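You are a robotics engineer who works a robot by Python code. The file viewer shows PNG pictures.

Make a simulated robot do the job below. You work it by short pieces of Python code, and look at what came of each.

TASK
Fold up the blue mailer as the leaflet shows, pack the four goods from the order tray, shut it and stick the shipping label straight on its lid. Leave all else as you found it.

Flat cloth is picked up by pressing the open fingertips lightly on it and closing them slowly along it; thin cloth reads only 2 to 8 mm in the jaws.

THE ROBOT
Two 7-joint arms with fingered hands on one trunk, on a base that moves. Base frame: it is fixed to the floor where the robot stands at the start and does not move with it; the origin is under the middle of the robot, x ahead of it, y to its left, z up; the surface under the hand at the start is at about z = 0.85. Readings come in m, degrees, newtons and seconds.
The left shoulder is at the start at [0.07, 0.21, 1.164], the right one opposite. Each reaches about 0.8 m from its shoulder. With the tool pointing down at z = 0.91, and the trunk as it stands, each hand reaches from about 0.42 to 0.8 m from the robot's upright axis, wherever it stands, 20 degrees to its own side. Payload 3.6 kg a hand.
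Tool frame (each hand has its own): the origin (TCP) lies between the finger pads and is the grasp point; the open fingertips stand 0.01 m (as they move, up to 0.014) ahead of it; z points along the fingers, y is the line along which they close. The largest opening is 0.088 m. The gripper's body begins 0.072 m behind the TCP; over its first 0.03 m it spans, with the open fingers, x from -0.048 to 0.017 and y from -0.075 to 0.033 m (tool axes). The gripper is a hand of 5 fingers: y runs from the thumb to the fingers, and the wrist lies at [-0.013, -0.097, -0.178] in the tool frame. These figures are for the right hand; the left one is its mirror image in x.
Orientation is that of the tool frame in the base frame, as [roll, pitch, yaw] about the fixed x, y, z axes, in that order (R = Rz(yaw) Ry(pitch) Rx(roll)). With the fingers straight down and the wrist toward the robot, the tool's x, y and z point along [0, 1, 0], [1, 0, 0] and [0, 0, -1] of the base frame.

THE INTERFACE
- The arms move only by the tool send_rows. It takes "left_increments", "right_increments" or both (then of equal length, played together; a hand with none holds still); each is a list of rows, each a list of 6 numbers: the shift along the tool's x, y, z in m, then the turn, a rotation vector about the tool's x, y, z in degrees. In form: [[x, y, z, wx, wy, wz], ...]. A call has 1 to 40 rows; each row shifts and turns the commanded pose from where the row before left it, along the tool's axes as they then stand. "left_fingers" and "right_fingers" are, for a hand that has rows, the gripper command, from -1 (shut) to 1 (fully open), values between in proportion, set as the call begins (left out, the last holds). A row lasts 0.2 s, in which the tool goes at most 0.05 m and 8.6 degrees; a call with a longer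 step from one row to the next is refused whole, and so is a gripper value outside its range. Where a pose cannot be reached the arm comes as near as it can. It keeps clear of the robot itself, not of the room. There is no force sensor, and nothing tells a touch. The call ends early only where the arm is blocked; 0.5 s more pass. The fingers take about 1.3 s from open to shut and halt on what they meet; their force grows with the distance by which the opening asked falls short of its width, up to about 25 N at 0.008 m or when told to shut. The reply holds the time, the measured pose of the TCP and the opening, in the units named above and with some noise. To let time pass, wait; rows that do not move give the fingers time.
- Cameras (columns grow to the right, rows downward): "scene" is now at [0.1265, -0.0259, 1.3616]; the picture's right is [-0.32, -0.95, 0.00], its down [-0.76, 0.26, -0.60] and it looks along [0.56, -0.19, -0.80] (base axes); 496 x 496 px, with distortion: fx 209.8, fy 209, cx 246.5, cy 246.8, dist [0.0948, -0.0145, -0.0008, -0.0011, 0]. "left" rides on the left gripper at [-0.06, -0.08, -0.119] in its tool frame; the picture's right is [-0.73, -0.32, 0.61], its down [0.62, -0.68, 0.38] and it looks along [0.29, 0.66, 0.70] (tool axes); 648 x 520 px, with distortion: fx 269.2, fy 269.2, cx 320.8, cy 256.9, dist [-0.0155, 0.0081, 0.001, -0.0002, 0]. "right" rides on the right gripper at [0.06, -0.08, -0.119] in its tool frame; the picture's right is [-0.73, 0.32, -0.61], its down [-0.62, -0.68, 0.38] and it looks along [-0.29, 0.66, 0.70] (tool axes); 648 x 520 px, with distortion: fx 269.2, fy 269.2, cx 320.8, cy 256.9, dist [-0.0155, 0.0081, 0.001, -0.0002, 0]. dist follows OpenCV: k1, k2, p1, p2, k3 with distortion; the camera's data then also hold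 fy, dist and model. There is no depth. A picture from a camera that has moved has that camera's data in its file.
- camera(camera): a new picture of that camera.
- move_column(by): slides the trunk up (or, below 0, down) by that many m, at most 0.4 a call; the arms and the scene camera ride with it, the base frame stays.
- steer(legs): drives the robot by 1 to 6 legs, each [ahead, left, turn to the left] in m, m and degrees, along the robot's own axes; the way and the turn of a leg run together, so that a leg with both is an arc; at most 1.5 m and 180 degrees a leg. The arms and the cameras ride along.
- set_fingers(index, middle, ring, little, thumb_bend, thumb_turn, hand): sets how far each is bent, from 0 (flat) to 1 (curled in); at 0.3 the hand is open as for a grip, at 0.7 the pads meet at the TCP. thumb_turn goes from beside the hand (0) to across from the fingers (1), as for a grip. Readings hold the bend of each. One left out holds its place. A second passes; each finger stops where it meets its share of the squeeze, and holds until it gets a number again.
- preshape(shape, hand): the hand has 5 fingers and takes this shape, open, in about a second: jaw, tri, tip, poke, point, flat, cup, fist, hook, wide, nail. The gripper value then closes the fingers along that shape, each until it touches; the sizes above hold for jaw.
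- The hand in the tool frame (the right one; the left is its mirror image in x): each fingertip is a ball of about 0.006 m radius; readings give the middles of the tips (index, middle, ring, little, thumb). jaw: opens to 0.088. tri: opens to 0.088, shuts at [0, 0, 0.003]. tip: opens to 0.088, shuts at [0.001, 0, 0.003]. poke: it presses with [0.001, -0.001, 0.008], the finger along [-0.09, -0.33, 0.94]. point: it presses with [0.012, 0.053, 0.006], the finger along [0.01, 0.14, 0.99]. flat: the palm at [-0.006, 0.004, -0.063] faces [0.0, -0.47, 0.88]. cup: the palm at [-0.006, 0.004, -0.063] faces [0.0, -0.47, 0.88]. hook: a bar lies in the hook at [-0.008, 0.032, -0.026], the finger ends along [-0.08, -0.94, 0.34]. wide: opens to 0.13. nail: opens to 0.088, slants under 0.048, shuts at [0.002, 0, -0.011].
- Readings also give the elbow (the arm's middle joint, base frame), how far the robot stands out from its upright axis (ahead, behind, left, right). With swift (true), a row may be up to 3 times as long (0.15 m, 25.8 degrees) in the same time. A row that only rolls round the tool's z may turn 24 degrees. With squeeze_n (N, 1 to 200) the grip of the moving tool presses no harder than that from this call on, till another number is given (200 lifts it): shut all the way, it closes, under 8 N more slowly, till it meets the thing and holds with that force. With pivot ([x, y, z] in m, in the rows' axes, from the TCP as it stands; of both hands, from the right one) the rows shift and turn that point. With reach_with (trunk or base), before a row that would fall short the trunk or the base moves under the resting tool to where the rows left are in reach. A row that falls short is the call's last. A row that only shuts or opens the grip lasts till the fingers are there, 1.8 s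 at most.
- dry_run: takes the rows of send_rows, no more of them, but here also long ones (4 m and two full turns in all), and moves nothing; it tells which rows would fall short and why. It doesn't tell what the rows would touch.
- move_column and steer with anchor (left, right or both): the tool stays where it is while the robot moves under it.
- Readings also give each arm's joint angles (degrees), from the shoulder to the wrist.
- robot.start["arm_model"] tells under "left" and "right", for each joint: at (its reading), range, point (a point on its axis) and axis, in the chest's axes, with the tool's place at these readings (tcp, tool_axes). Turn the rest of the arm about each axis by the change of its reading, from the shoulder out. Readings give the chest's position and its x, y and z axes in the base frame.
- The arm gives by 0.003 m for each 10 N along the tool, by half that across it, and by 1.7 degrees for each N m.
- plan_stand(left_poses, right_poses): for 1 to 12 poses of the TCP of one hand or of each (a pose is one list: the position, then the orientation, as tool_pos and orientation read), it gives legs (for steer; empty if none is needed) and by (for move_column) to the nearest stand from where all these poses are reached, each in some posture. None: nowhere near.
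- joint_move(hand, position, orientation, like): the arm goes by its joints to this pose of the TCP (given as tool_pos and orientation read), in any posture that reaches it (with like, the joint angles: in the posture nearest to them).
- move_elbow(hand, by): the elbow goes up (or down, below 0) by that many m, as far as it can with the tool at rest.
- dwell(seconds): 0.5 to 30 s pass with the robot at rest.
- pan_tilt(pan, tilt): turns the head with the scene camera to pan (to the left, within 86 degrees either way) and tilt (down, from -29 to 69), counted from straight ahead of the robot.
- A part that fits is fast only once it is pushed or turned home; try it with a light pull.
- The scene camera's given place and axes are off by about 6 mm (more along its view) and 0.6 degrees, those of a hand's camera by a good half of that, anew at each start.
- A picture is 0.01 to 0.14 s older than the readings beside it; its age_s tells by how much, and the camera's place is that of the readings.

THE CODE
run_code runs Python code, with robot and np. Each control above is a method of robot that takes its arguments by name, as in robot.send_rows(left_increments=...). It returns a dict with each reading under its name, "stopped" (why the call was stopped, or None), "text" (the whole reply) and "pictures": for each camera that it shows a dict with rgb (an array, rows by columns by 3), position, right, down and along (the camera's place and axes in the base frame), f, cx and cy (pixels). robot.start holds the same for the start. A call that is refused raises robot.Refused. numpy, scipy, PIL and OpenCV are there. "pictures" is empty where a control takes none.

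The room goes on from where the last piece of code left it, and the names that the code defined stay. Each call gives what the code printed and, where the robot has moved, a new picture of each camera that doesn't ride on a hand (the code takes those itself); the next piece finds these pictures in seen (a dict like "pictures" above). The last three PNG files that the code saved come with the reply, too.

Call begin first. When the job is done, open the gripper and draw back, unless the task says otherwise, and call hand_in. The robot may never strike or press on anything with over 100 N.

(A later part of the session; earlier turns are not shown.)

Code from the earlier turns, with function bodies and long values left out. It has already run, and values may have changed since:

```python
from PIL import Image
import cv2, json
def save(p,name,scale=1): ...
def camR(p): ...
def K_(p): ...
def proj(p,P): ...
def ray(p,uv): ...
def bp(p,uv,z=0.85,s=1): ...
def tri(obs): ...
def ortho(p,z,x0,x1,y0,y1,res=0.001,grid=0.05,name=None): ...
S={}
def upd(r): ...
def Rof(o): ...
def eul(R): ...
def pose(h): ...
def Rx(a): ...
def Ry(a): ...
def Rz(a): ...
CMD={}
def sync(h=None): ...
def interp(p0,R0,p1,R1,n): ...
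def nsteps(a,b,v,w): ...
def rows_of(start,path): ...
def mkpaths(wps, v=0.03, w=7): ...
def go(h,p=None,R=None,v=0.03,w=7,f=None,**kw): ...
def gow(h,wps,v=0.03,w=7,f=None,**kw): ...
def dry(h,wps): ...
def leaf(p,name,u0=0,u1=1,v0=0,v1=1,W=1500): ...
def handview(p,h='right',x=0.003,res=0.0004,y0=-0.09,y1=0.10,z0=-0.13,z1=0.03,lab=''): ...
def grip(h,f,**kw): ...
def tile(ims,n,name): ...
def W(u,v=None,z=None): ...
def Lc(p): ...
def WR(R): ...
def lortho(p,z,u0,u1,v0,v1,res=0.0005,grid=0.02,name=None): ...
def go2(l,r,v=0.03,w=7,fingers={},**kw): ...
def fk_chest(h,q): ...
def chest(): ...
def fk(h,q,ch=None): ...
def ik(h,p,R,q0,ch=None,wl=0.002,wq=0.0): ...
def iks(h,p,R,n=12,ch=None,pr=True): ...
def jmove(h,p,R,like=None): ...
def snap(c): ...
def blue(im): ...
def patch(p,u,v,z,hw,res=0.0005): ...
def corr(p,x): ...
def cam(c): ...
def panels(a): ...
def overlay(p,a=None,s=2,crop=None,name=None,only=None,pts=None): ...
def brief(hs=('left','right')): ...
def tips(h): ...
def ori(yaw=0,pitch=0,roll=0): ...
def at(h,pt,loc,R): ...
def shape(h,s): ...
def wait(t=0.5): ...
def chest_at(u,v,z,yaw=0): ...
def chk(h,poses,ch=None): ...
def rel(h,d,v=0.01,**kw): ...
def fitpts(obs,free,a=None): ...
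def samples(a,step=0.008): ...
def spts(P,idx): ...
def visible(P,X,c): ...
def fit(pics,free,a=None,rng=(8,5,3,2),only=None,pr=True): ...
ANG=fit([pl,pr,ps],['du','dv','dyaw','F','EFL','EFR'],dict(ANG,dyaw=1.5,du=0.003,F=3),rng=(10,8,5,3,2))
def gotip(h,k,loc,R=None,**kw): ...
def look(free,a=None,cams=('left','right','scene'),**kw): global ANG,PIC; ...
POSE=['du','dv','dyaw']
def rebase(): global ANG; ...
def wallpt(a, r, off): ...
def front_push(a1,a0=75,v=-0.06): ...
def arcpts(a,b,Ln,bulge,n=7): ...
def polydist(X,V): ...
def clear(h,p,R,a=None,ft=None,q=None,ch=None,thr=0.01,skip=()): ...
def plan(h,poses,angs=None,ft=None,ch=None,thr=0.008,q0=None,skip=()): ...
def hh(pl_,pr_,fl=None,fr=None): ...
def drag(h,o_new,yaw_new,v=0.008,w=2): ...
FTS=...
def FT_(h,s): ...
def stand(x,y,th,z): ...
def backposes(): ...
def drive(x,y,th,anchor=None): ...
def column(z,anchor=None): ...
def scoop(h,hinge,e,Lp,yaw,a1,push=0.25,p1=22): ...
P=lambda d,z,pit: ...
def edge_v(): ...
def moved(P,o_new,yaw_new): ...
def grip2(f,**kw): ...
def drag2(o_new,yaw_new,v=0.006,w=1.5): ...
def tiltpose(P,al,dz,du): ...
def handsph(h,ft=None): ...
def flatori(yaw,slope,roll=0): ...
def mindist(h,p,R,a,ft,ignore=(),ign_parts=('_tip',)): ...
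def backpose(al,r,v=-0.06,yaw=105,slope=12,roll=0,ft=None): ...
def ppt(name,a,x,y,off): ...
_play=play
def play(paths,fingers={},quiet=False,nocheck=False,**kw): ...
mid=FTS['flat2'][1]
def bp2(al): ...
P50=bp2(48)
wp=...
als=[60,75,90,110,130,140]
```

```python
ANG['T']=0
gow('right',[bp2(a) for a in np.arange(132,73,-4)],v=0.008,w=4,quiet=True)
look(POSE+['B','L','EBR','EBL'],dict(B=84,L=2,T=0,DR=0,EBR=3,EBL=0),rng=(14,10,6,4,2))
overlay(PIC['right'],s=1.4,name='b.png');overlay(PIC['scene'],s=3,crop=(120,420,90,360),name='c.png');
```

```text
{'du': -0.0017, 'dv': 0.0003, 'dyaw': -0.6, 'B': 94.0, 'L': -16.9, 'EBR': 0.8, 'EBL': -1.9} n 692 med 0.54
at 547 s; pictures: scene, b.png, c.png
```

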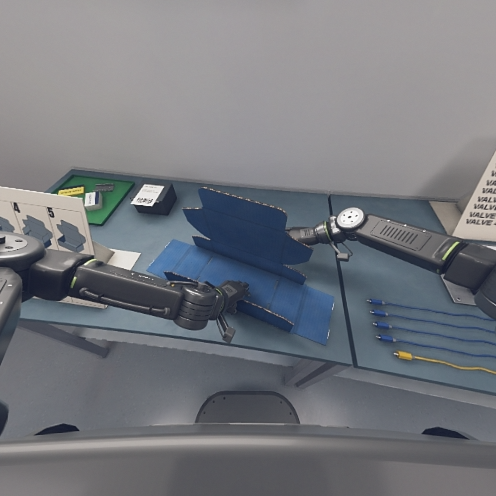

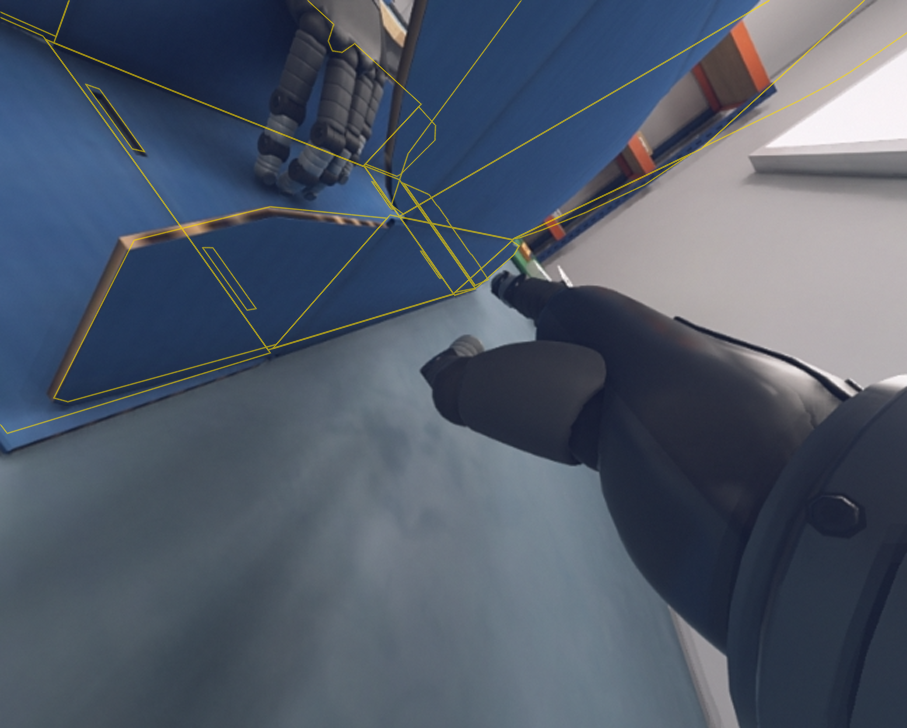

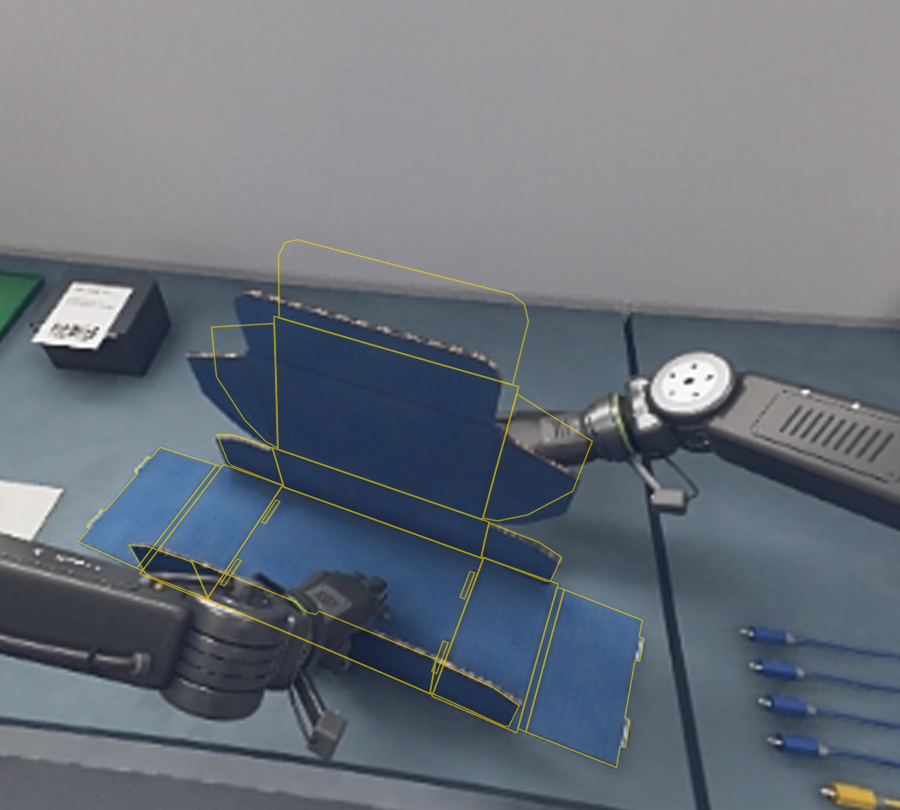

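```python
SUB={'F':['F','EFL','EFR'],'B':['B','EBL','EBR','L','DL','DR','T'],'L':['L','DL','DR','T'],'SL':['SL','PL','IL'],'SR':['SR','PR','IR'],'PL':['PL','IL'],'PR':['PR','IR']}
def prep(p):
    if '_f' not in p:
        g=cv2.GaussianBlur(p['rgb'],(0,0),0.9);p['_f']=np.dstack([np.log(g.astype(np.float32)+8),3*blue(g)])
    return p['_f']
def score(pics,a,only):
    idx=[q for q in samples(a,0.01) if q[0] in only];P=panels(a);X,Tn=spts(P,idx);tot=0
    for p in pics:
        f=prep(p);uv=proj(p,W(X));t2=proj(p,W(X+Tn*0.01))-uv;t2/=np.linalg.norm(t2,axis=1)[:,None]+1e-9;nr=np.c_[-t2[:,1],t2[:,0]]
        H,Wd=f.shape[:2];ok=(uv[:,0]>4)&(uv[:,1]>4)&(uv[:,0]<Wd-4)&(uv[:,1]<H-4)
        if not ok.any(): continue
        q=(uv[ok,None,:]+nr[ok,None,:]*np.array([-3,-1.5,0,1.5,3])[None,:,None]).astype(np.float32)
        v=cv2.remap(f,q[...,0],q[...,1],cv2.INTER_LINEAR);g=np.linalg.norm(v[:,2:]-v[:,:-2],axis=2);g=np.maximum(g[:,1],0.7*g.max(1))*(v[...,3].max(1)>0.6)
        tot+=np.sum((np.minimum(g,0.5)-0.08)*visible(P,X[ok],Lc(p['position'])))
    return tot
def coarse(pics,a,ranges):
    a=dict(a)
    for k,(lo,hi) in ranges.items():
        xs=np.arange(lo,hi+0.1,1.5);only=SUB.get(k,[k])
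        if k=='B': only=['B','EBL','EBR']
        sc=[score(pics,dict(a,**{k:x}),only) for x in xs];a[k]=float(xs[int(np.argmax(sc))])
    return a
def look(free,a=None,cams=('left','right','scene'),srch=None,**kw):
    global ANG,PIC
    PIC={c:cam(c) for c in cams};A=dict(ANG,**(a or {}))
    if srch: A=coarse(list(PIC.values()),A,srch);kw.setdefault('rng',(4,3,2))
    ANG=fit(list(PIC.values()),free,A,**kw);return PIC
look(POSE+['B','L','EBR','EBL','DR','DL','T','F'],dict(L=0),srch={'B':(80,100),'L':(-15,15),'T':(-15,15),'F':(80,110)})
overlay(PIC['right'],s=1.4,name='b.png');overlay(PIC['scene'],s=3,crop=(120,420,90,360),name='c.png');
```

```text
{'du': -0.002, 'dv': 0.0006, 'dyaw': -0.4, 'B': 92.6, 'L': 3.2, 'EBR': 2.5, 'EBL': -1.8, 'DR': 8.0, 'DL': 0.1, 'T': 7.3, 'F': 91.1} n 744 med 0.34
at 547 s; pictures: b.png, c.png
```

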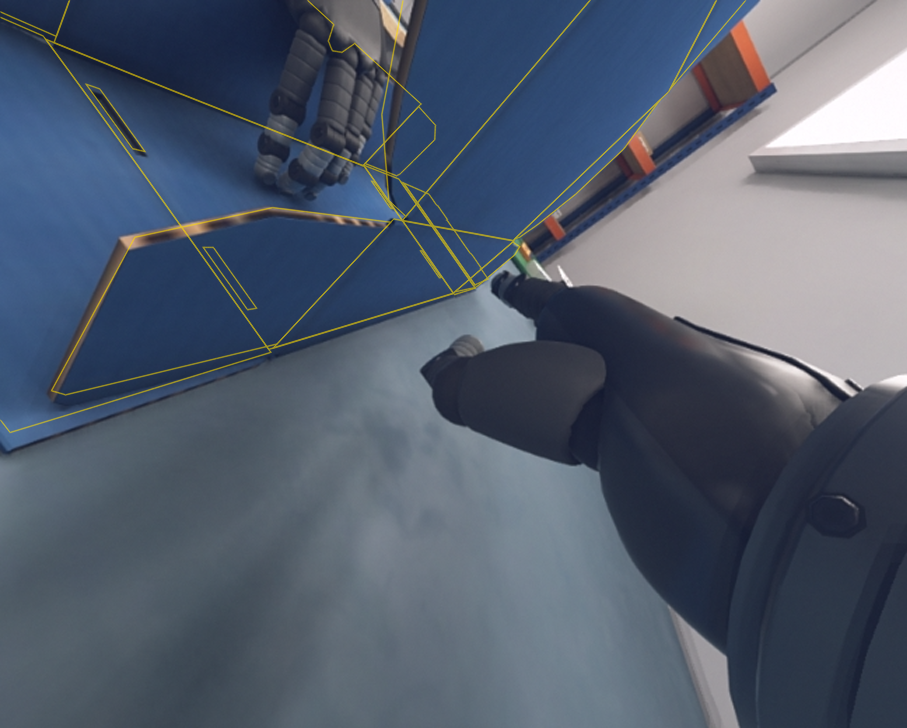

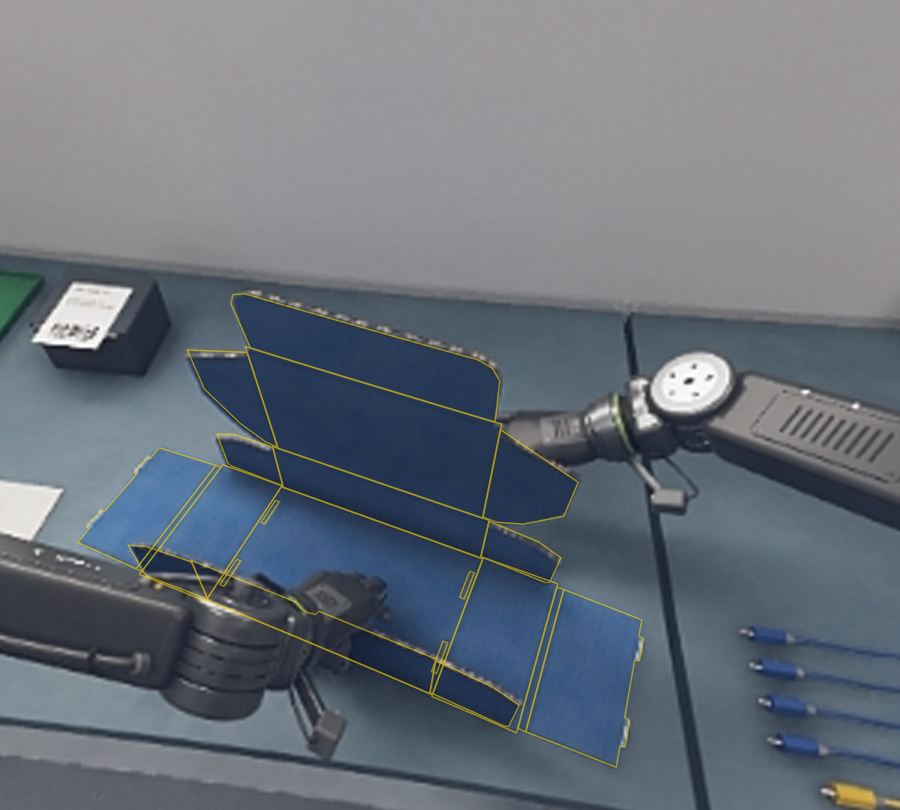

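```python
rebase();ANG.update(DR=5,T=4)
go('right',CMD['right'][0]+WR(np.eye(3))@[0.02,-0.03,0.01],flatori(98,12,0),v=0.012,quiet=True)
go('right',CMD['right'][0]+WR(np.eye(3))@[0,-0.14,0.03],flatori(88,14,0),v=0.015)
shape('right','point');wait(1);ix=np.array(S['right_fingertips'][0]);print(ix)
R0=ori(60,20)
def lidp(da): return at('right',ix,ppt('L',dict(B=ANG['B']-da),0.125,-0.085,0.0075),R0)
wp=[at('right',ix,(0.09,-0.25,1.0),R0),at('right',ix,(0.02,-0.22,1.05),R0),lidp(-7),lidp(0),lidp(12)]
plan('right',wp,[{}]*4+[dict(B=80)]);print(hh(CMD['left'],wp[2]))
```

```text
BOX {'o': array([ 0.41068084, -0.35139337,  0.        ]), 'yaw': -8.903791236949019}
right [ 0.1651 -0.2827  0.9274] op 0.0414 err [ 0.4  0.1 -1.9] [ 0.5  0.1 -0.1] q [ 68  73 -91  95 136 -40 -77]
[0.011  0.0487 0.0026]
r [ 0.076 -0.296  0.986] [  76   97 -102  134   64  -14   10] m10 | 
r [ 0.006 -0.266  1.036] [ 80 100 -98 144  74 -21   7] ERR 0.029 m0 | 
r [ 0.015 -0.131  1.032] [ 70  64 -85 144  29 -51  59] ERR 0.006 m0 | 
r [ 0.039 -0.131  1.037] [ 71  65 -84 141  32 -49  57] m3 | index/L:-1 index_tip/L:0 index/T:1 middle/DR:3 ring/DR:3 middle/L:7 middle/T:8
r [ 0.081 -0.131  1.037] [ 72  65 -83 133  39 -43  49] m11 | index_tip/L:2 index/L:4 ring/DR:6 middle/DR:7
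('palm', 'index_tip', np.float64(0.132))
at 552 s; pictures: scene
```

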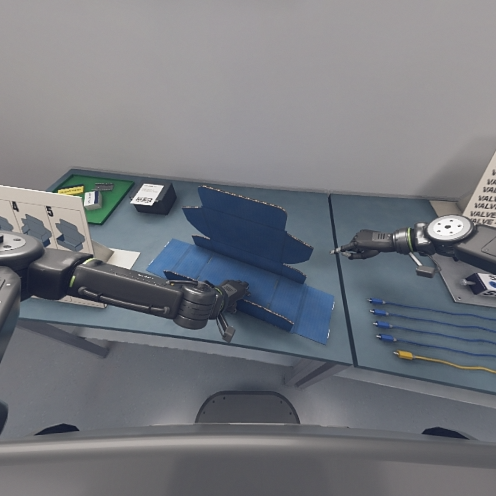

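```python
go('right',*at('right',ix,(0.10,-0.25,1.0),R0),v=0.015,quiet=True)
drive(-0.14,-0.40,2,'both');column(1.27,'both');brief()
CMD['left']=(CMD['left'][0],CMD['left'][1]);print(np.round(tips('left'),4))
upd(robot.pan_tilt(pan=2,tilt=48))
look(POSE+['B','L','EBR','EBL','DR','DL','T','F']);
wp=[at('right',ix,(0.02,-0.22,1.05),R0),lidp(-7),lidp(0),lidp(12)]
plan('right',wp,[{}]*3+[dict(B=80)]);
```

```text
None [-0.1382, -0.3977, 2.0] []
None [-0.1343, -0.402, 1.267] []
left [-0.068  -0.0354  0.862 ] op 0.0473 err [0. 0. 0.] [0. 0. 0.] q [  70   27 -109  103   24  -54   79]
right [ 0.0877 -0.2978  0.9852] op 0.0 err [0. 0. 0.] [0. 0. 0.] q [ 63  64 -80  84 130 -31 -61]
[[-0.0211 -0.0527  0.8605]
 [-0.016  -0.0398  0.86  ]
 [-0.0126 -0.0258  0.8626]
 [-0.0118 -0.0129  0.8786]
 [-0.0814 -0.0349  0.858 ]]
{'du': 0.0044, 'dv': -0.0026, 'dyaw': 0.8, 'B': 93.9, 'L': 0.8, 'EBR': 3.6, 'EBL': -1.4, 'DR': -1.5, 'DL': -3.2, 'T': -0.2, 'F': 89.0} n 863 med 0.30
r [ 0.006 -0.266  1.036] [ 66  75 -80 111 105 -26 -31] m33 | 
r [ 0.021 -0.133  1.033] [ 63  53 -74 108  68 -32   6] m36 | 
r [ 0.045 -0.133  1.037] [ 64  51 -73 102  74 -33  -1] m42 | index/L:0 index_tip/L:0 index/T:1 middle/DR:4 ring/DR:5 middle/L:7
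r [ 0.087 -0.132  1.037] [ 65  46 -70  91  83 -35 -13] m46 | index_tip/L:7
at 562 s; pictures: scene
```

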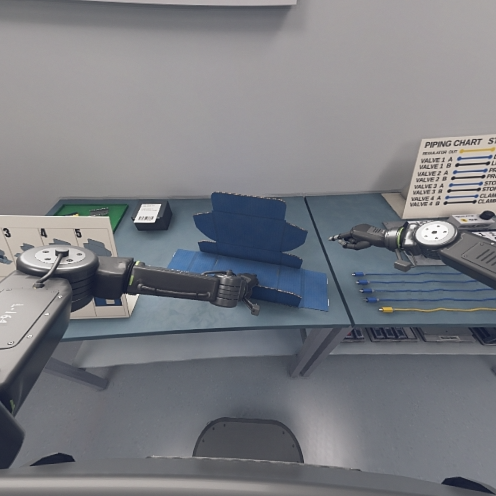

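```python
rebase()
rel('left',(0,0,-0.003),v=0.003)
gow('right',[at('right',ix,(0.02,-0.22,1.05),R0),lidp(-7)],v=0.02,quiet=True)
B0=ANG['B'];wp=[lidp(d) for d in (0,5,10,14)];back=lidp(-7)
gow('right',wp,v=0.006);gow('right',[back],v=0.01,quiet=True)
look(POSE+['B','L','EBR','EBL','DR','DL','T','F'],srch={'B':(80,100),'L':(-15,15),'T':(-15,15)})
overlay(PIC['right'],s=1.4,name='b.png');
```

```text
BOX {'o': array([ 0.41461701, -0.35462371,  0.        ]), 'yaw': -8.089899987838749}
left [-0.0732 -0.0319  0.8614] op 0.0473 err [-0.3 -0.1  2.4] [-0.1 -0.4 -0. ] q [  69   27 -109  103   23  -53   79]
right [ 0.0897 -0.1302  1.0383] op 0.0 err [1.6 0.5 1.6] [-0.2  0.  -0.1] q [ 78  47 -90  89  94 -26 -14]
{'du': 0.0003, 'dv': 0.0012, 'dyaw': -0.1, 'B': 81.8, 'L': -1.5, 'EBR': 5.1, 'EBL': -0.2, 'DR': 3.8, 'DL': -0.8, 'T': -4.6, 'F': 90.0} n 946 med 0.35
at 572 s; pictures: scene, b.png
```

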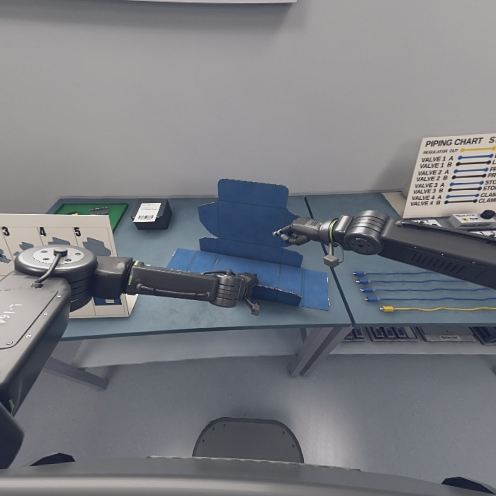

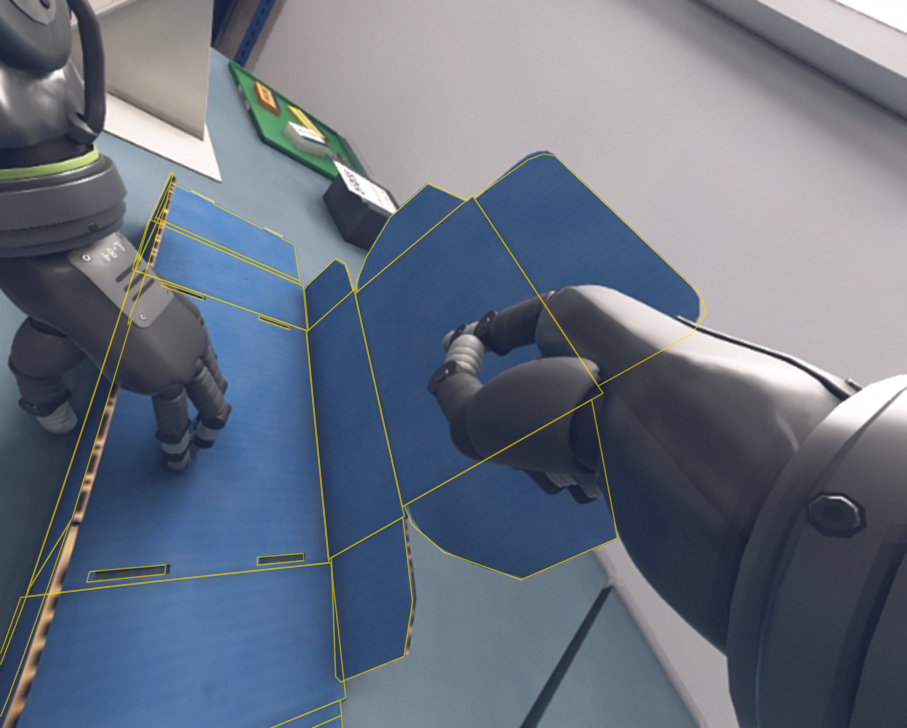

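```python
rebase()
rel('left',(-0.004,0,0.10),v=0.015,quiet=True)
grip('left',1)
go('right',*at('right',ix,(-0.05,-0.20,1.03),ori(25,-8)),v=0.02,quiet=True)
go('left',W(0.0,0.04,0.97),ori(-35,0),v=0.015,quiet=True)
look(POSE+['B','L','EBR','EBL','EFL','EFR','F'],srch={'F':(80,110)});rebase()
go('left',W(0.0,0.04,0.87),ori(-35,0),v=0.015,quiet=True);rel('left',(0,0,-0.013),v=0.004)
def earwp(h,name,es,R,d=0.056,r=0.057,A={}):
    ix=np.array(S[h+'_fingertips'][0]);return [at(h,ix,ppt(name,dict(A,**{name:e}),d,r,-0.0075),R) for e in es]
es=[-15,20,60,90,115,132]
plan('right',earwp('right','EFR',es,ori(25,-8)),[dict(EFR=max(e,0)) for e in es],thr=0.006)
plan('right',earwp('right','EBR',es,ori(25,0),d=0.06,r=0.054),[dict(EBR=max(e,3),EFR=90) for e in es],thr=0.006)
print(hh(CMD['left'],earwp('right','EFR',[132],ori(25,-8))[0]),hh(CMD['left'],earwp('right','EBR',[132],ori(25,0))[0]))
```

```text
BOX {'o': array([ 0.41509757, -0.35350199,  0.        ]), 'yaw': -8.20609620476579}
{'du': 0.0018, 'dv': -0.0006, 'dyaw': -0.0, 'B': 80.4, 'L': 1.9, 'EBR': 5.9, 'EBL': -0.2, 'EFL': -1.6, 'EFR': -1.5, 'F': 90.7} n 1163 med 0.49
BOX {'o': array([ 0.41679327, -0.35434275,  0.        ]), 'yaw': -8.239732557812884}
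left [-4.000e-04  4.020e-02  8.612e-01] op 0.0798 err [-0.4  0.2  4.2] [-0.5 -0.6 -0.2] q [  76   30 -113   81   64  -23   25]
r [-0.137 -0.2    0.917] [  68   56 -102  131   31  -66   75] m13 | 
r [-0.103 -0.203  0.916] [  70   55 -102  125   35  -62   71] m19 | index/EFR:-2 index_tip/EFR:0
r [-0.071 -0.183  0.916] [  72   50 -102  117   40  -60   68] m21 | index/EFR:-1 index_tip/EFR:0
r [-0.059 -0.156  0.916] [  74   44 -103  113   41  -60   70] m21 | index/EFR:0 index_tip/EFR:0
r [-0.062 -0.131  0.916] [  76   39 -105  111   42  -61   73] m20 | index_tip/EFR:0 index/EFR:0 thumb_tip/EFR:5
r [-0.069 -0.116  0.916] [  78   36 -107  111   41  -62   76] m19 | index_tip/EFR:0 index/EFR:1 thumb_tip/EFR:5
r [ 0.068 -0.205  0.902] [ 66  45 -90  89  46 -44  47] m37 | thumb_tip/EBR:1
r [ 0.032 -0.207  0.908] [ 63  49 -88  99  40 -48  52] m33 | index/EBR:-2 index_tip/EBR:0
r [-0.002 -0.185  0.914] [ 62  49 -88 107  35 -54  59] m27 | index/EBR:-1 index_tip/EBR:0
r [-0.014 -0.156  0.916] [ 64  45 -90 108  33 -57  64] m24 | index/EBR:0 index_tip/EBR:0
r [-0.011 -0.13   0.915] [ 66  40 -93 105  33 -58  66] m23 | index_tip/EBR:0 index/EBR:1
r [-0.004 -0.114  0.914] [ 68  37 -94 102  34 -58  67] m23 | index_tip/EBR:0 index/EBR:1
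('palm', 'index', np.float64(0.098)) ('index', 'index_tip', np.float64(0.086))
at 584 s; pictures: scene
```

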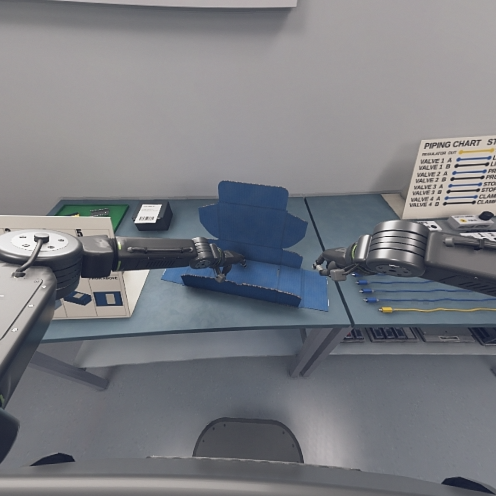

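```python
def fold_ear(h,name,R,e1=131,e0=-15,d=0.056,r=0.057,free=(),A={}):
    wp=earwp(h,name,list(np.arange(e0,e1,6))+[e1],R,d,r,A)
    gow(h,[(wp[0][0]+[0,0,0.06],R)],v=0.02,quiet=True);gow(h,wp[:1],v=0.012,quiet=True)
    gow(h,wp[1:],v=0.007,quiet=True)
    look(POSE+[name]+list(free),dict(A,**{name:e1}),srch={name:(e1-25,e1+9)});a=overlay(PIC[h],s=1.2)
    wp=earwp(h,name,np.arange(e1-8,68,-8),R,d,r,A);gow(h,wp,v=0.01,quiet=True);rel(h,(0,0,0.05),v=0.012,quiet=True)
    look(POSE+[name]+list(free),srch={name:(66,110)});b=overlay(PIC[h],s=1.2);tile([a,b],2,'a.png')
fold_ear('right','EFR',ori(25,-8),free=['F'])
```

```text
{'du': -0.0015, 'dv': -0.0016, 'dyaw': -0.7, 'EFR': 119.3, 'F': 93.3} n 197 med 0.51
{'du': -0.0029, 'dv': -0.001, 'dyaw': -0.2, 'EFR': 66.9, 'F': 91.5} n 212 med 0.40
at 601 s; pictures: scene, a.png
```

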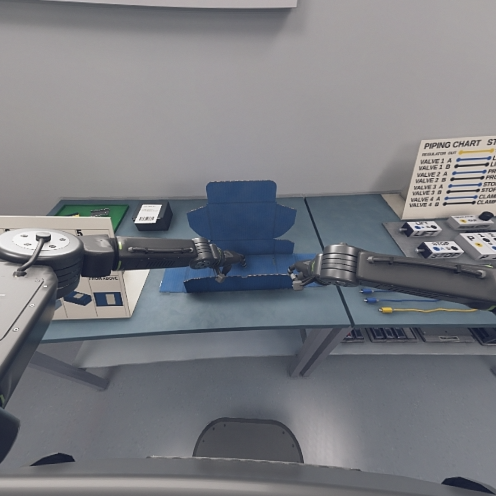

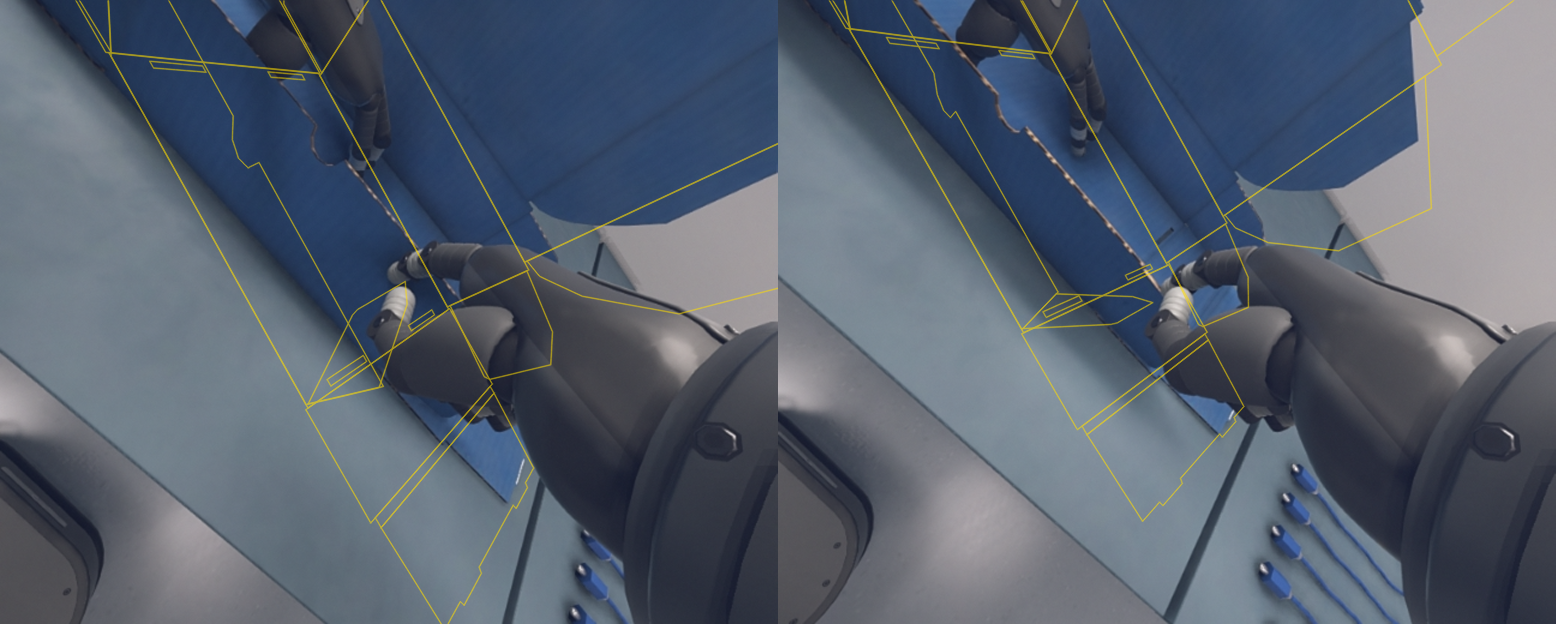

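```python
def posesearch(pics,a,du=(-0.04,0.04),dv=(-0.04,0.04),dy=(-20,20),only=('base','SL','PL','IL','SR','PR','IR','F','B')):
    a=dict(a);best=(-1e9,None)
    from scipy.optimize import differential_evolution
    def f(x): return -score(pics,dict(a,du=x[0],dv=x[1],dyaw=x[2]),only)
    s=differential_evolution(f,[du,dv,dy],popsize=10,maxiter=14,tol=1e-3,seed=0,polish=False)
    return dict(a,du=s.x[0],dv=s.x[1],dyaw=s.x[2])
rel('right',(0,0,0.03),quiet=True)
ps=cam('scene');pr=cam('right');pl=cam('left')
lortho(ps,0.851,-0.2,0.2,-0.34,0.34,res=0.0006,name='c.png')
save(pr,'a.png',1.6);save(pl,'b.png',1.6)
```

```text
at 604 s; pictures: scene, c.png, a.png, b.png
```

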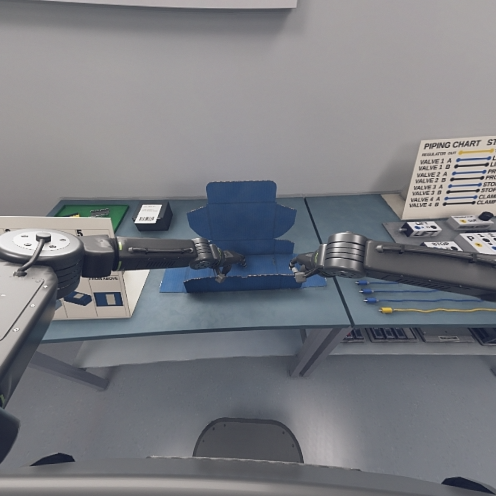

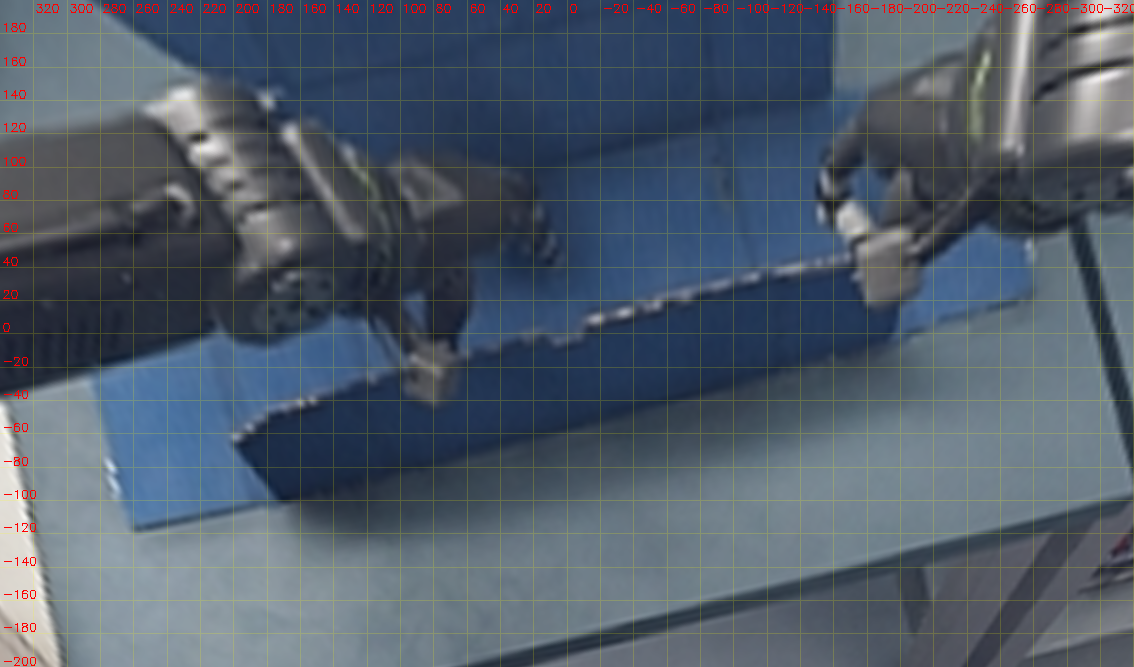

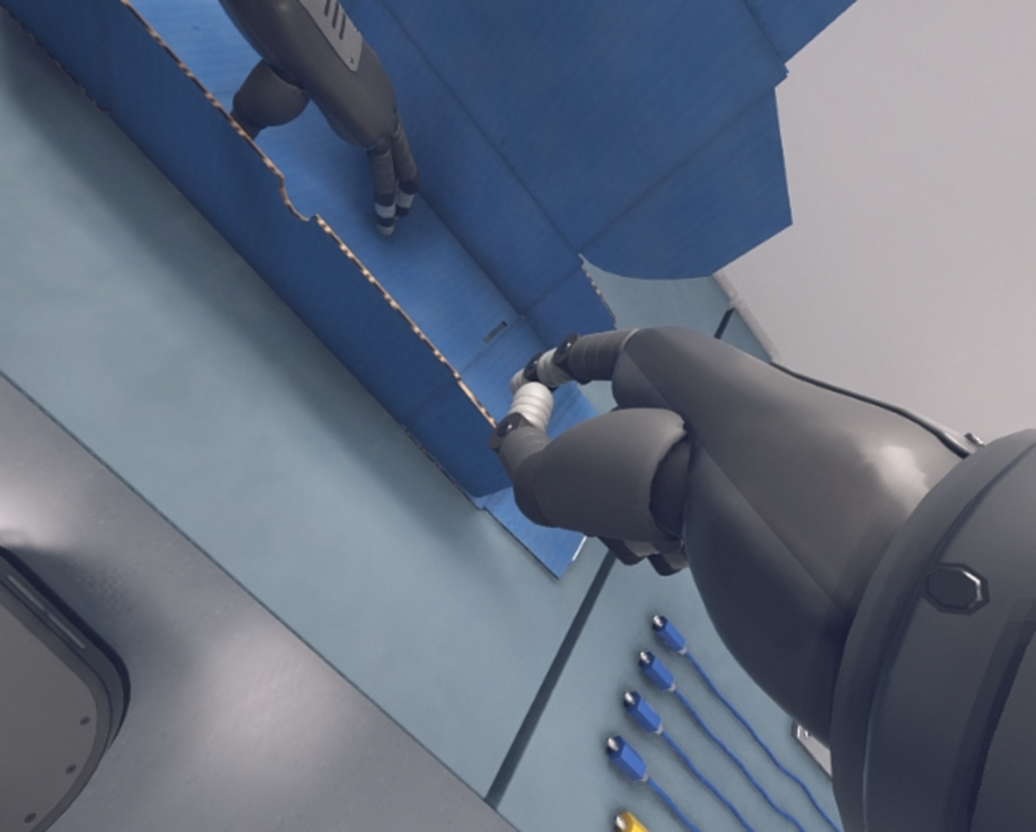

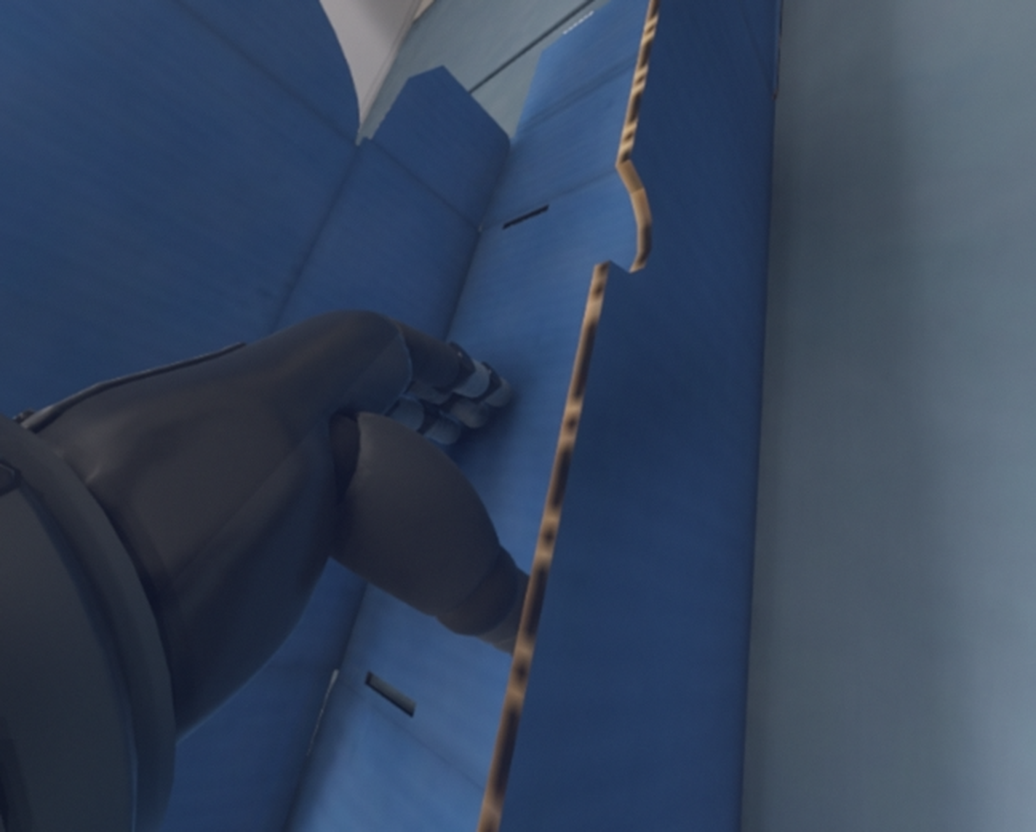

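```python
ANG.update(du=0.027,dv=0.013,dyaw=14.3,EFR=5,F=97,B=82)
look(POSE+['F','EFR','EFL','B','L','EBR'],rng=(14,10,6,4,2));rebase()
print(np.round(tips('left'),3));brief()
overlay(PIC['right'],s=1.4,name='a.png');overlay(PIC['left'],s=1.4,name='b.png');
```

```text
{'du': 0.0182, 'dv': 0.0074, 'dyaw': 14.8, 'F': 95.8, 'EFR': -0.2, 'EFL': -0.6, 'B': 82.0, 'L': 2.5, 'EBR': 5.2} n 844 med 0.33
BOX {'o': array([ 0.43586572, -0.34963614,  0.        ]), 'yaw': 6.602275247939476}
[[ 0.02  -0.004  0.861]
 [ 0.031  0.005  0.859]
 [ 0.041  0.014  0.863]
 [ 0.05   0.025  0.877]
 [-0.039  0.072  0.86 ]]
left [-0.0084  0.0371  0.8618] op 0.076 err [0.9 1.  4.8] [-0.7 -0.9  0.1] q [  76   29 -114   81   63  -22   27]
right [-0.1336 -0.1547  0.9918] op 0.0804 err [1.9 1.7 2.1] [ 0.  -0.1 -0.1] q [ 77  51 -94 124  49 -70  65]
at 606 s; pictures: a.png, b.png
```

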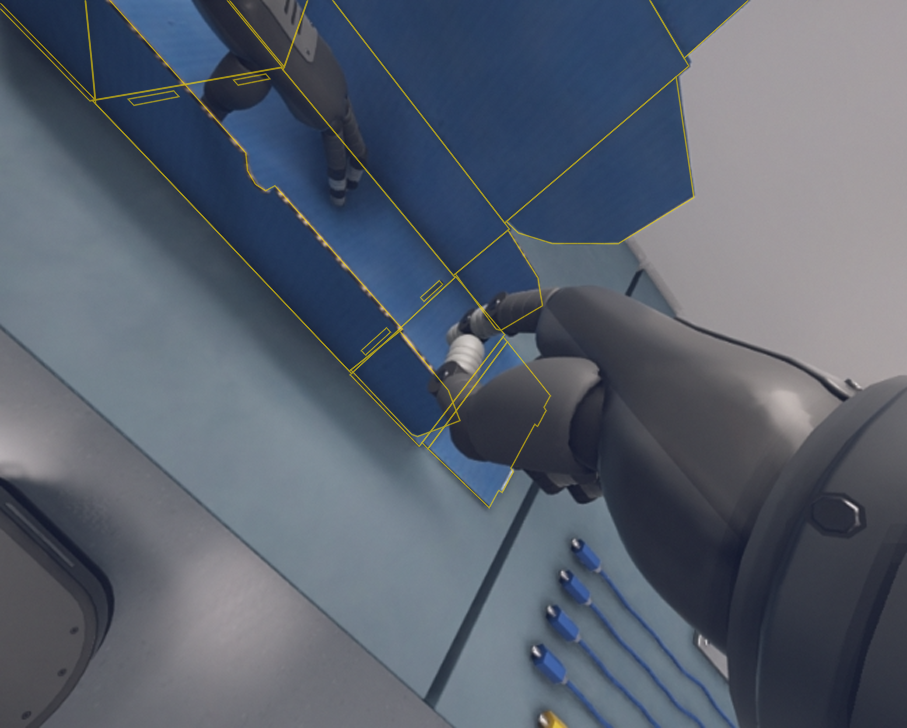

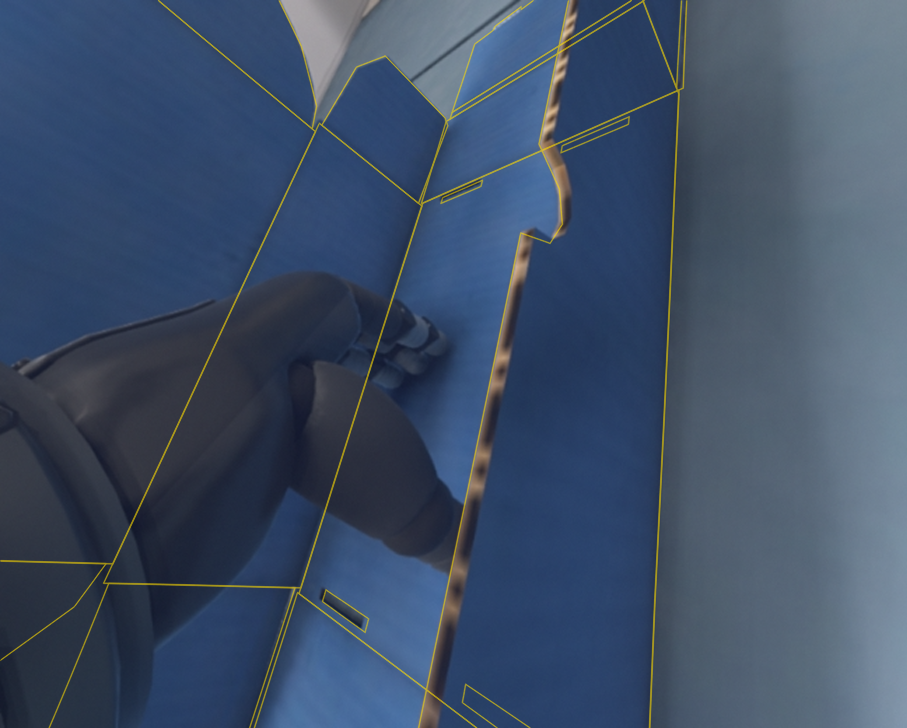

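```python
R1=ori(55,22)
pcam=np.array([0.06,-0.08,-0.119])
P1=at('right',pcam,(-0.135,-0.265,0.925),R1)
plan('right',[P1],thr=0.02)
P1=at('right',pcam,(-0.115,-0.33,0.945),ori(70,22));plan('right',[P1],thr=0.02);
P2=at('right',pcam,(-0.22,-0.22,0.95),ori(15,20));plan('right',[P2],thr=0.02);
```

```text
r [-0.018 -0.202  0.845] [  66   40 -111   63    8   28   62] m36 | index_tip/SR:5 thumb/PR:11 thumb/SR:11 thumb/IR:11 middle/IR:14 middle/PR:14 index/SR:16 ring/IR:16
r [-0.018 -0.239  0.865] [  68   36 -111   45   -3   55   65] m26 | 
r [-0.093 -0.248  0.866] [ 38  61 -78 105 -11 -27  81] m39 |
at 606 s; pictures: none, as the robot has not moved
```

```python
P1=at('right',pcam,(-0.125,-0.32,0.942),ori(70,22))
gow('right',[(P1[0]+[0,0,0.12],ori(55,10)),P1],v=0.015)
pr=cam('right')
def zoom(p,loc,half=0.06,size=800,a=False,name=None):
    c=proj(p,W(np.array(loc,float)));d=(W(np.array(loc,float))-p['position'])@p['along'];hp=half/d*p['f']
    # virtual upright camera aimed at the point
    fw=W(np.array(loc,float))-p['position'];D=np.linalg.norm(fw);fw/=D;rt=np.cross(fw,[0,0,1.]);rt/=np.linalg.norm(rt);dn=np.cross(fw,rt)
    g=np.linspace(-half,half,size);X,Y=np.meshgrid(g,g);Pw=p['position']+fw*D+X[...,None]*rt+Y[...,None]*dn
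    uv=proj(p,Pw).astype(np.float32);im=cv2.remap(p['rgb'],uv[...,0],uv[...,1],cv2.INTER_CUBIC)
    im=np.clip(255*(im/255.)**0.7,0,255).astype(np.uint8)
    if a is not False:
        f=D/half*(size-1)/2
        im=overlay(dict(rgb=im,position=p['position'],right=rt,down=dn,along=fw,f=f,fy=f,cx=(size-1)/2,cy=(size-1)/2,dist=np.zeros(5)),a or None,s=1)
    if name: Image.fromarray(im).save(name)
    return im
tile([zoom(pr,(-0.0765,-0.17,0.865),0.045),zoom(pr,(-0.0765,-0.17,0.865),0.045,a=None)],2,'a.png');save(pr,'b.png',1.4)
```

```text
right [-0.0266 -0.2286  0.8606] op 0.0804 err [ 1.4  0.3 -1. ] [-0.2 -0.1 -0.3] q [ 50  39 -69  53 135 -55 -97]
at 612 s; pictures: scene, a.png, b.png
```

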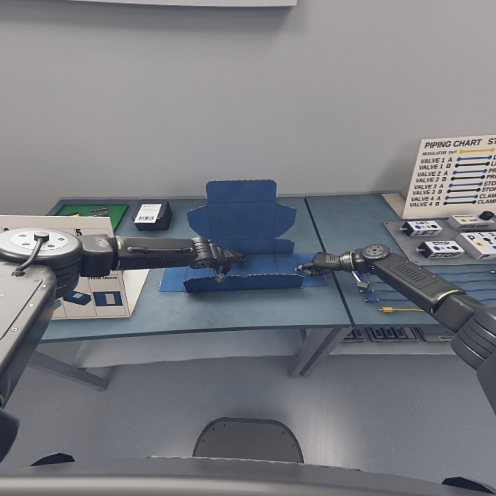

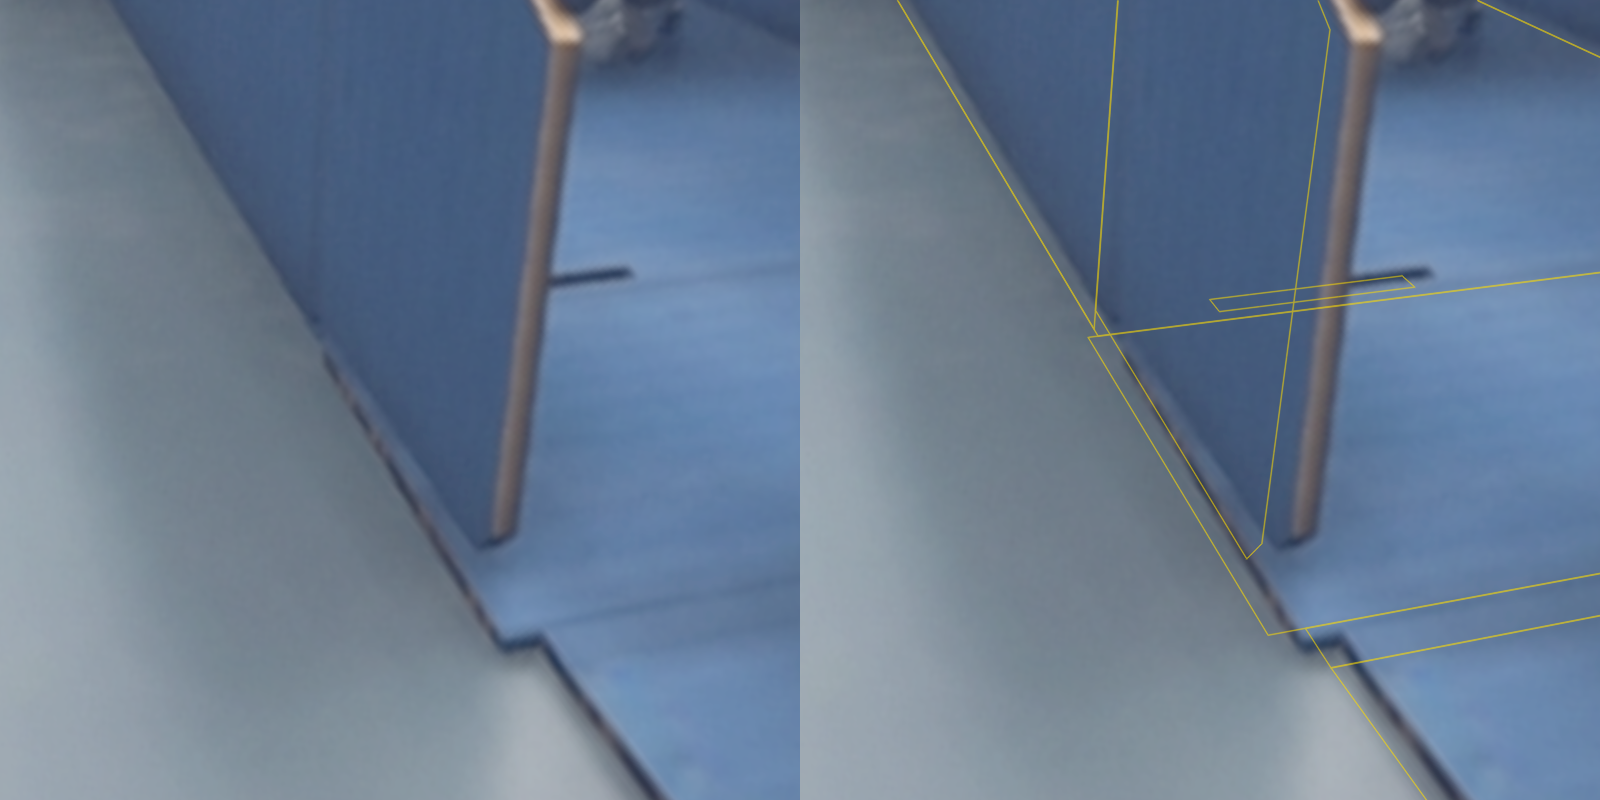

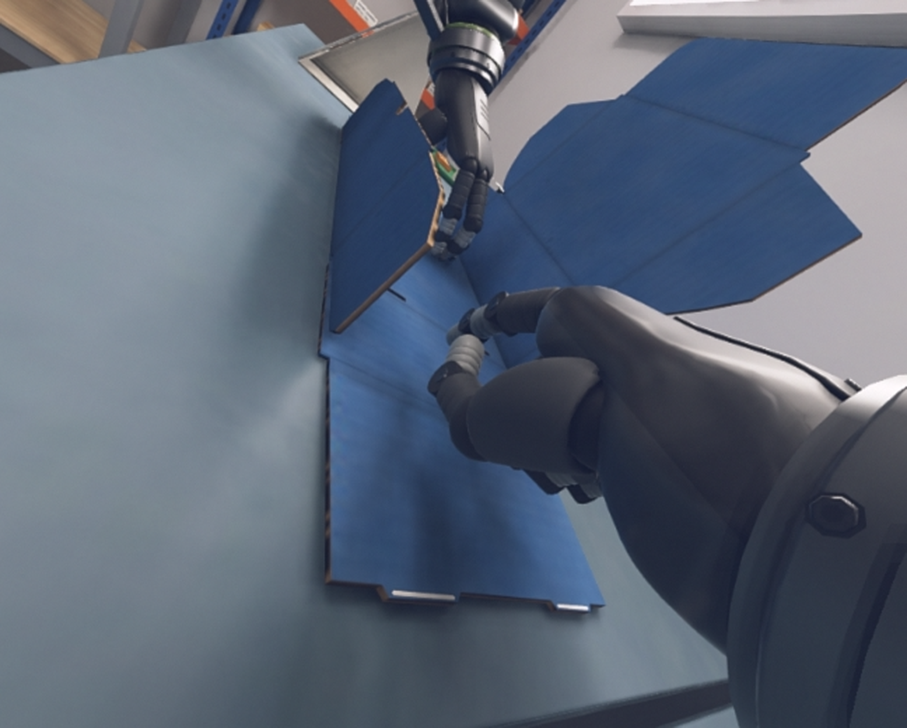

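```python
look(POSE+['F','EFR','B'],rng=(6,4,2));rebase()
rel('left',(0,0,-0.002),v=0.003)
ix=np.array(S['right_fingertips'][0]);R2=ori(30,-10)
def fp(a,off=0.0075): return at('right',ix,ppt('F',dict(F=a),0.066,-0.075,off),R2)
wp=[(CMD['right'][0]+[0,0,0.13],ori(55,10)),(fp(105)[0]+[0,0,0.05],R2),fp(105),fp(95),fp(86),fp(78),fp(88),(fp(92)[0]+[0,0,0.05],R2)]
plan('right',wp[1:6],[{},{},{},dict(F=86),dict(F=78)]);print(hh(CMD['left'],wp[2]))
gow('right',wp[:2],v=0.02,quiet=True);gow('right',wp[2:],v=0.007)
look(POSE+['F','EFR','EFL','B'],srch={'F':(70,100)});rebase()
def earwp(h,name,es,Rf,d=0.058,r=0.016,A={}):
    ix=np.array(S[h+'_fingertips'][0]);return [at(h,ix,ppt(name,dict(A,**{name:e}),d,r,-0.0075),Rf(e)) for e in es]
RfFR=lambda e: ori(np.interp(e,[0,130],[20,100]),np.interp(e,[0,130],[12,15]))
es=[-15,20,60,90,115,132]
plan('right',earwp('right','EFR',es,RfFR),[dict(EFR=max(e,0)) for e in es],thr=0.006);
```

```text
{'du': 0.0019, 'dv': -0.0002, 'dyaw': -0.2, 'F': 93.5, 'EFR': 1.4, 'B': 81.9} n 927 med 0.43
BOX {'o': array([ 0.43781151, -0.34959719,  0.        ]), 'yaw': 6.3934305534502665}
left [-0.0095  0.0376  0.8608] op 0.0811 err [1.8 1.3 5.8] [-0.8 -1.   0.2] q [  77   30 -114   81   62  -22   27]
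r [-0.091 -0.11   0.972] [ 70  40 -84 107  58 -65  35] m16 | 
r [-0.091 -0.11   0.922] [ 69  39 -92 103  54 -57  38] m24 | thumb_tip/F:4
r [-0.102 -0.11   0.925] [ 72  40 -95 106  54 -56  41] m25 | index_tip/F:2 index/F:3
r [-0.112 -0.11   0.926] [ 73  41 -97 109  53 -56  44] m25 | index_tip/F:0 index/F:3
r [-0.122 -0.11   0.926] [ 74  42 -99 111  52 -56  46] m25 | index_tip/F:0 index/F:4
('palm', 'index', np.float64(0.085))
right [-0.1037 -0.1086  0.9774] op 0.0 err [1.8 1.3 1.6] [-0.3  0.  -0.2] q [  84   41 -102  111   61  -57   45]
{'du': -0.0007, 'dv': -0.0005, 'dyaw': 0.0, 'F': 81.1, 'EFR': 1.7, 'EFL': -1.2, 'B': 82.6} n 889 med 0.32
BOX {'o': array([ 0.43717595, -0.35019177,  0.        ]), 'yaw': 6.400449193919998}
r [-0.146 -0.202  0.852] [ 42  61 -87 114  -1 -35  72] m30 | 
r [-0.104 -0.213  0.857] [ 58  59 -99 102  16 -16  56] m42 | index_tip/EFR:0 index/EFR:1
r [-0.051 -0.204  0.862] [  76   45 -119   78  -11   19   82] m28 | index_tip/EFR:0 index/EFR:2
r [-0.022 -0.179  0.863] [  70   33 -107   55  -22   46   79] m35 | index_tip/EFR:0 index/EFR:4
r [-0.01  -0.151  0.862] [  67   16 -103   24  -25   71   69] m10 | index_tip/EFR:0 index/EFR:4
r [-0.01  -0.133  0.86 ] [  66    8 -103   12  -27   79   62] ERR 0.011 m2 | index_tip/EFR:0 index/EFR:5
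at 625 s; pictures: scene
```

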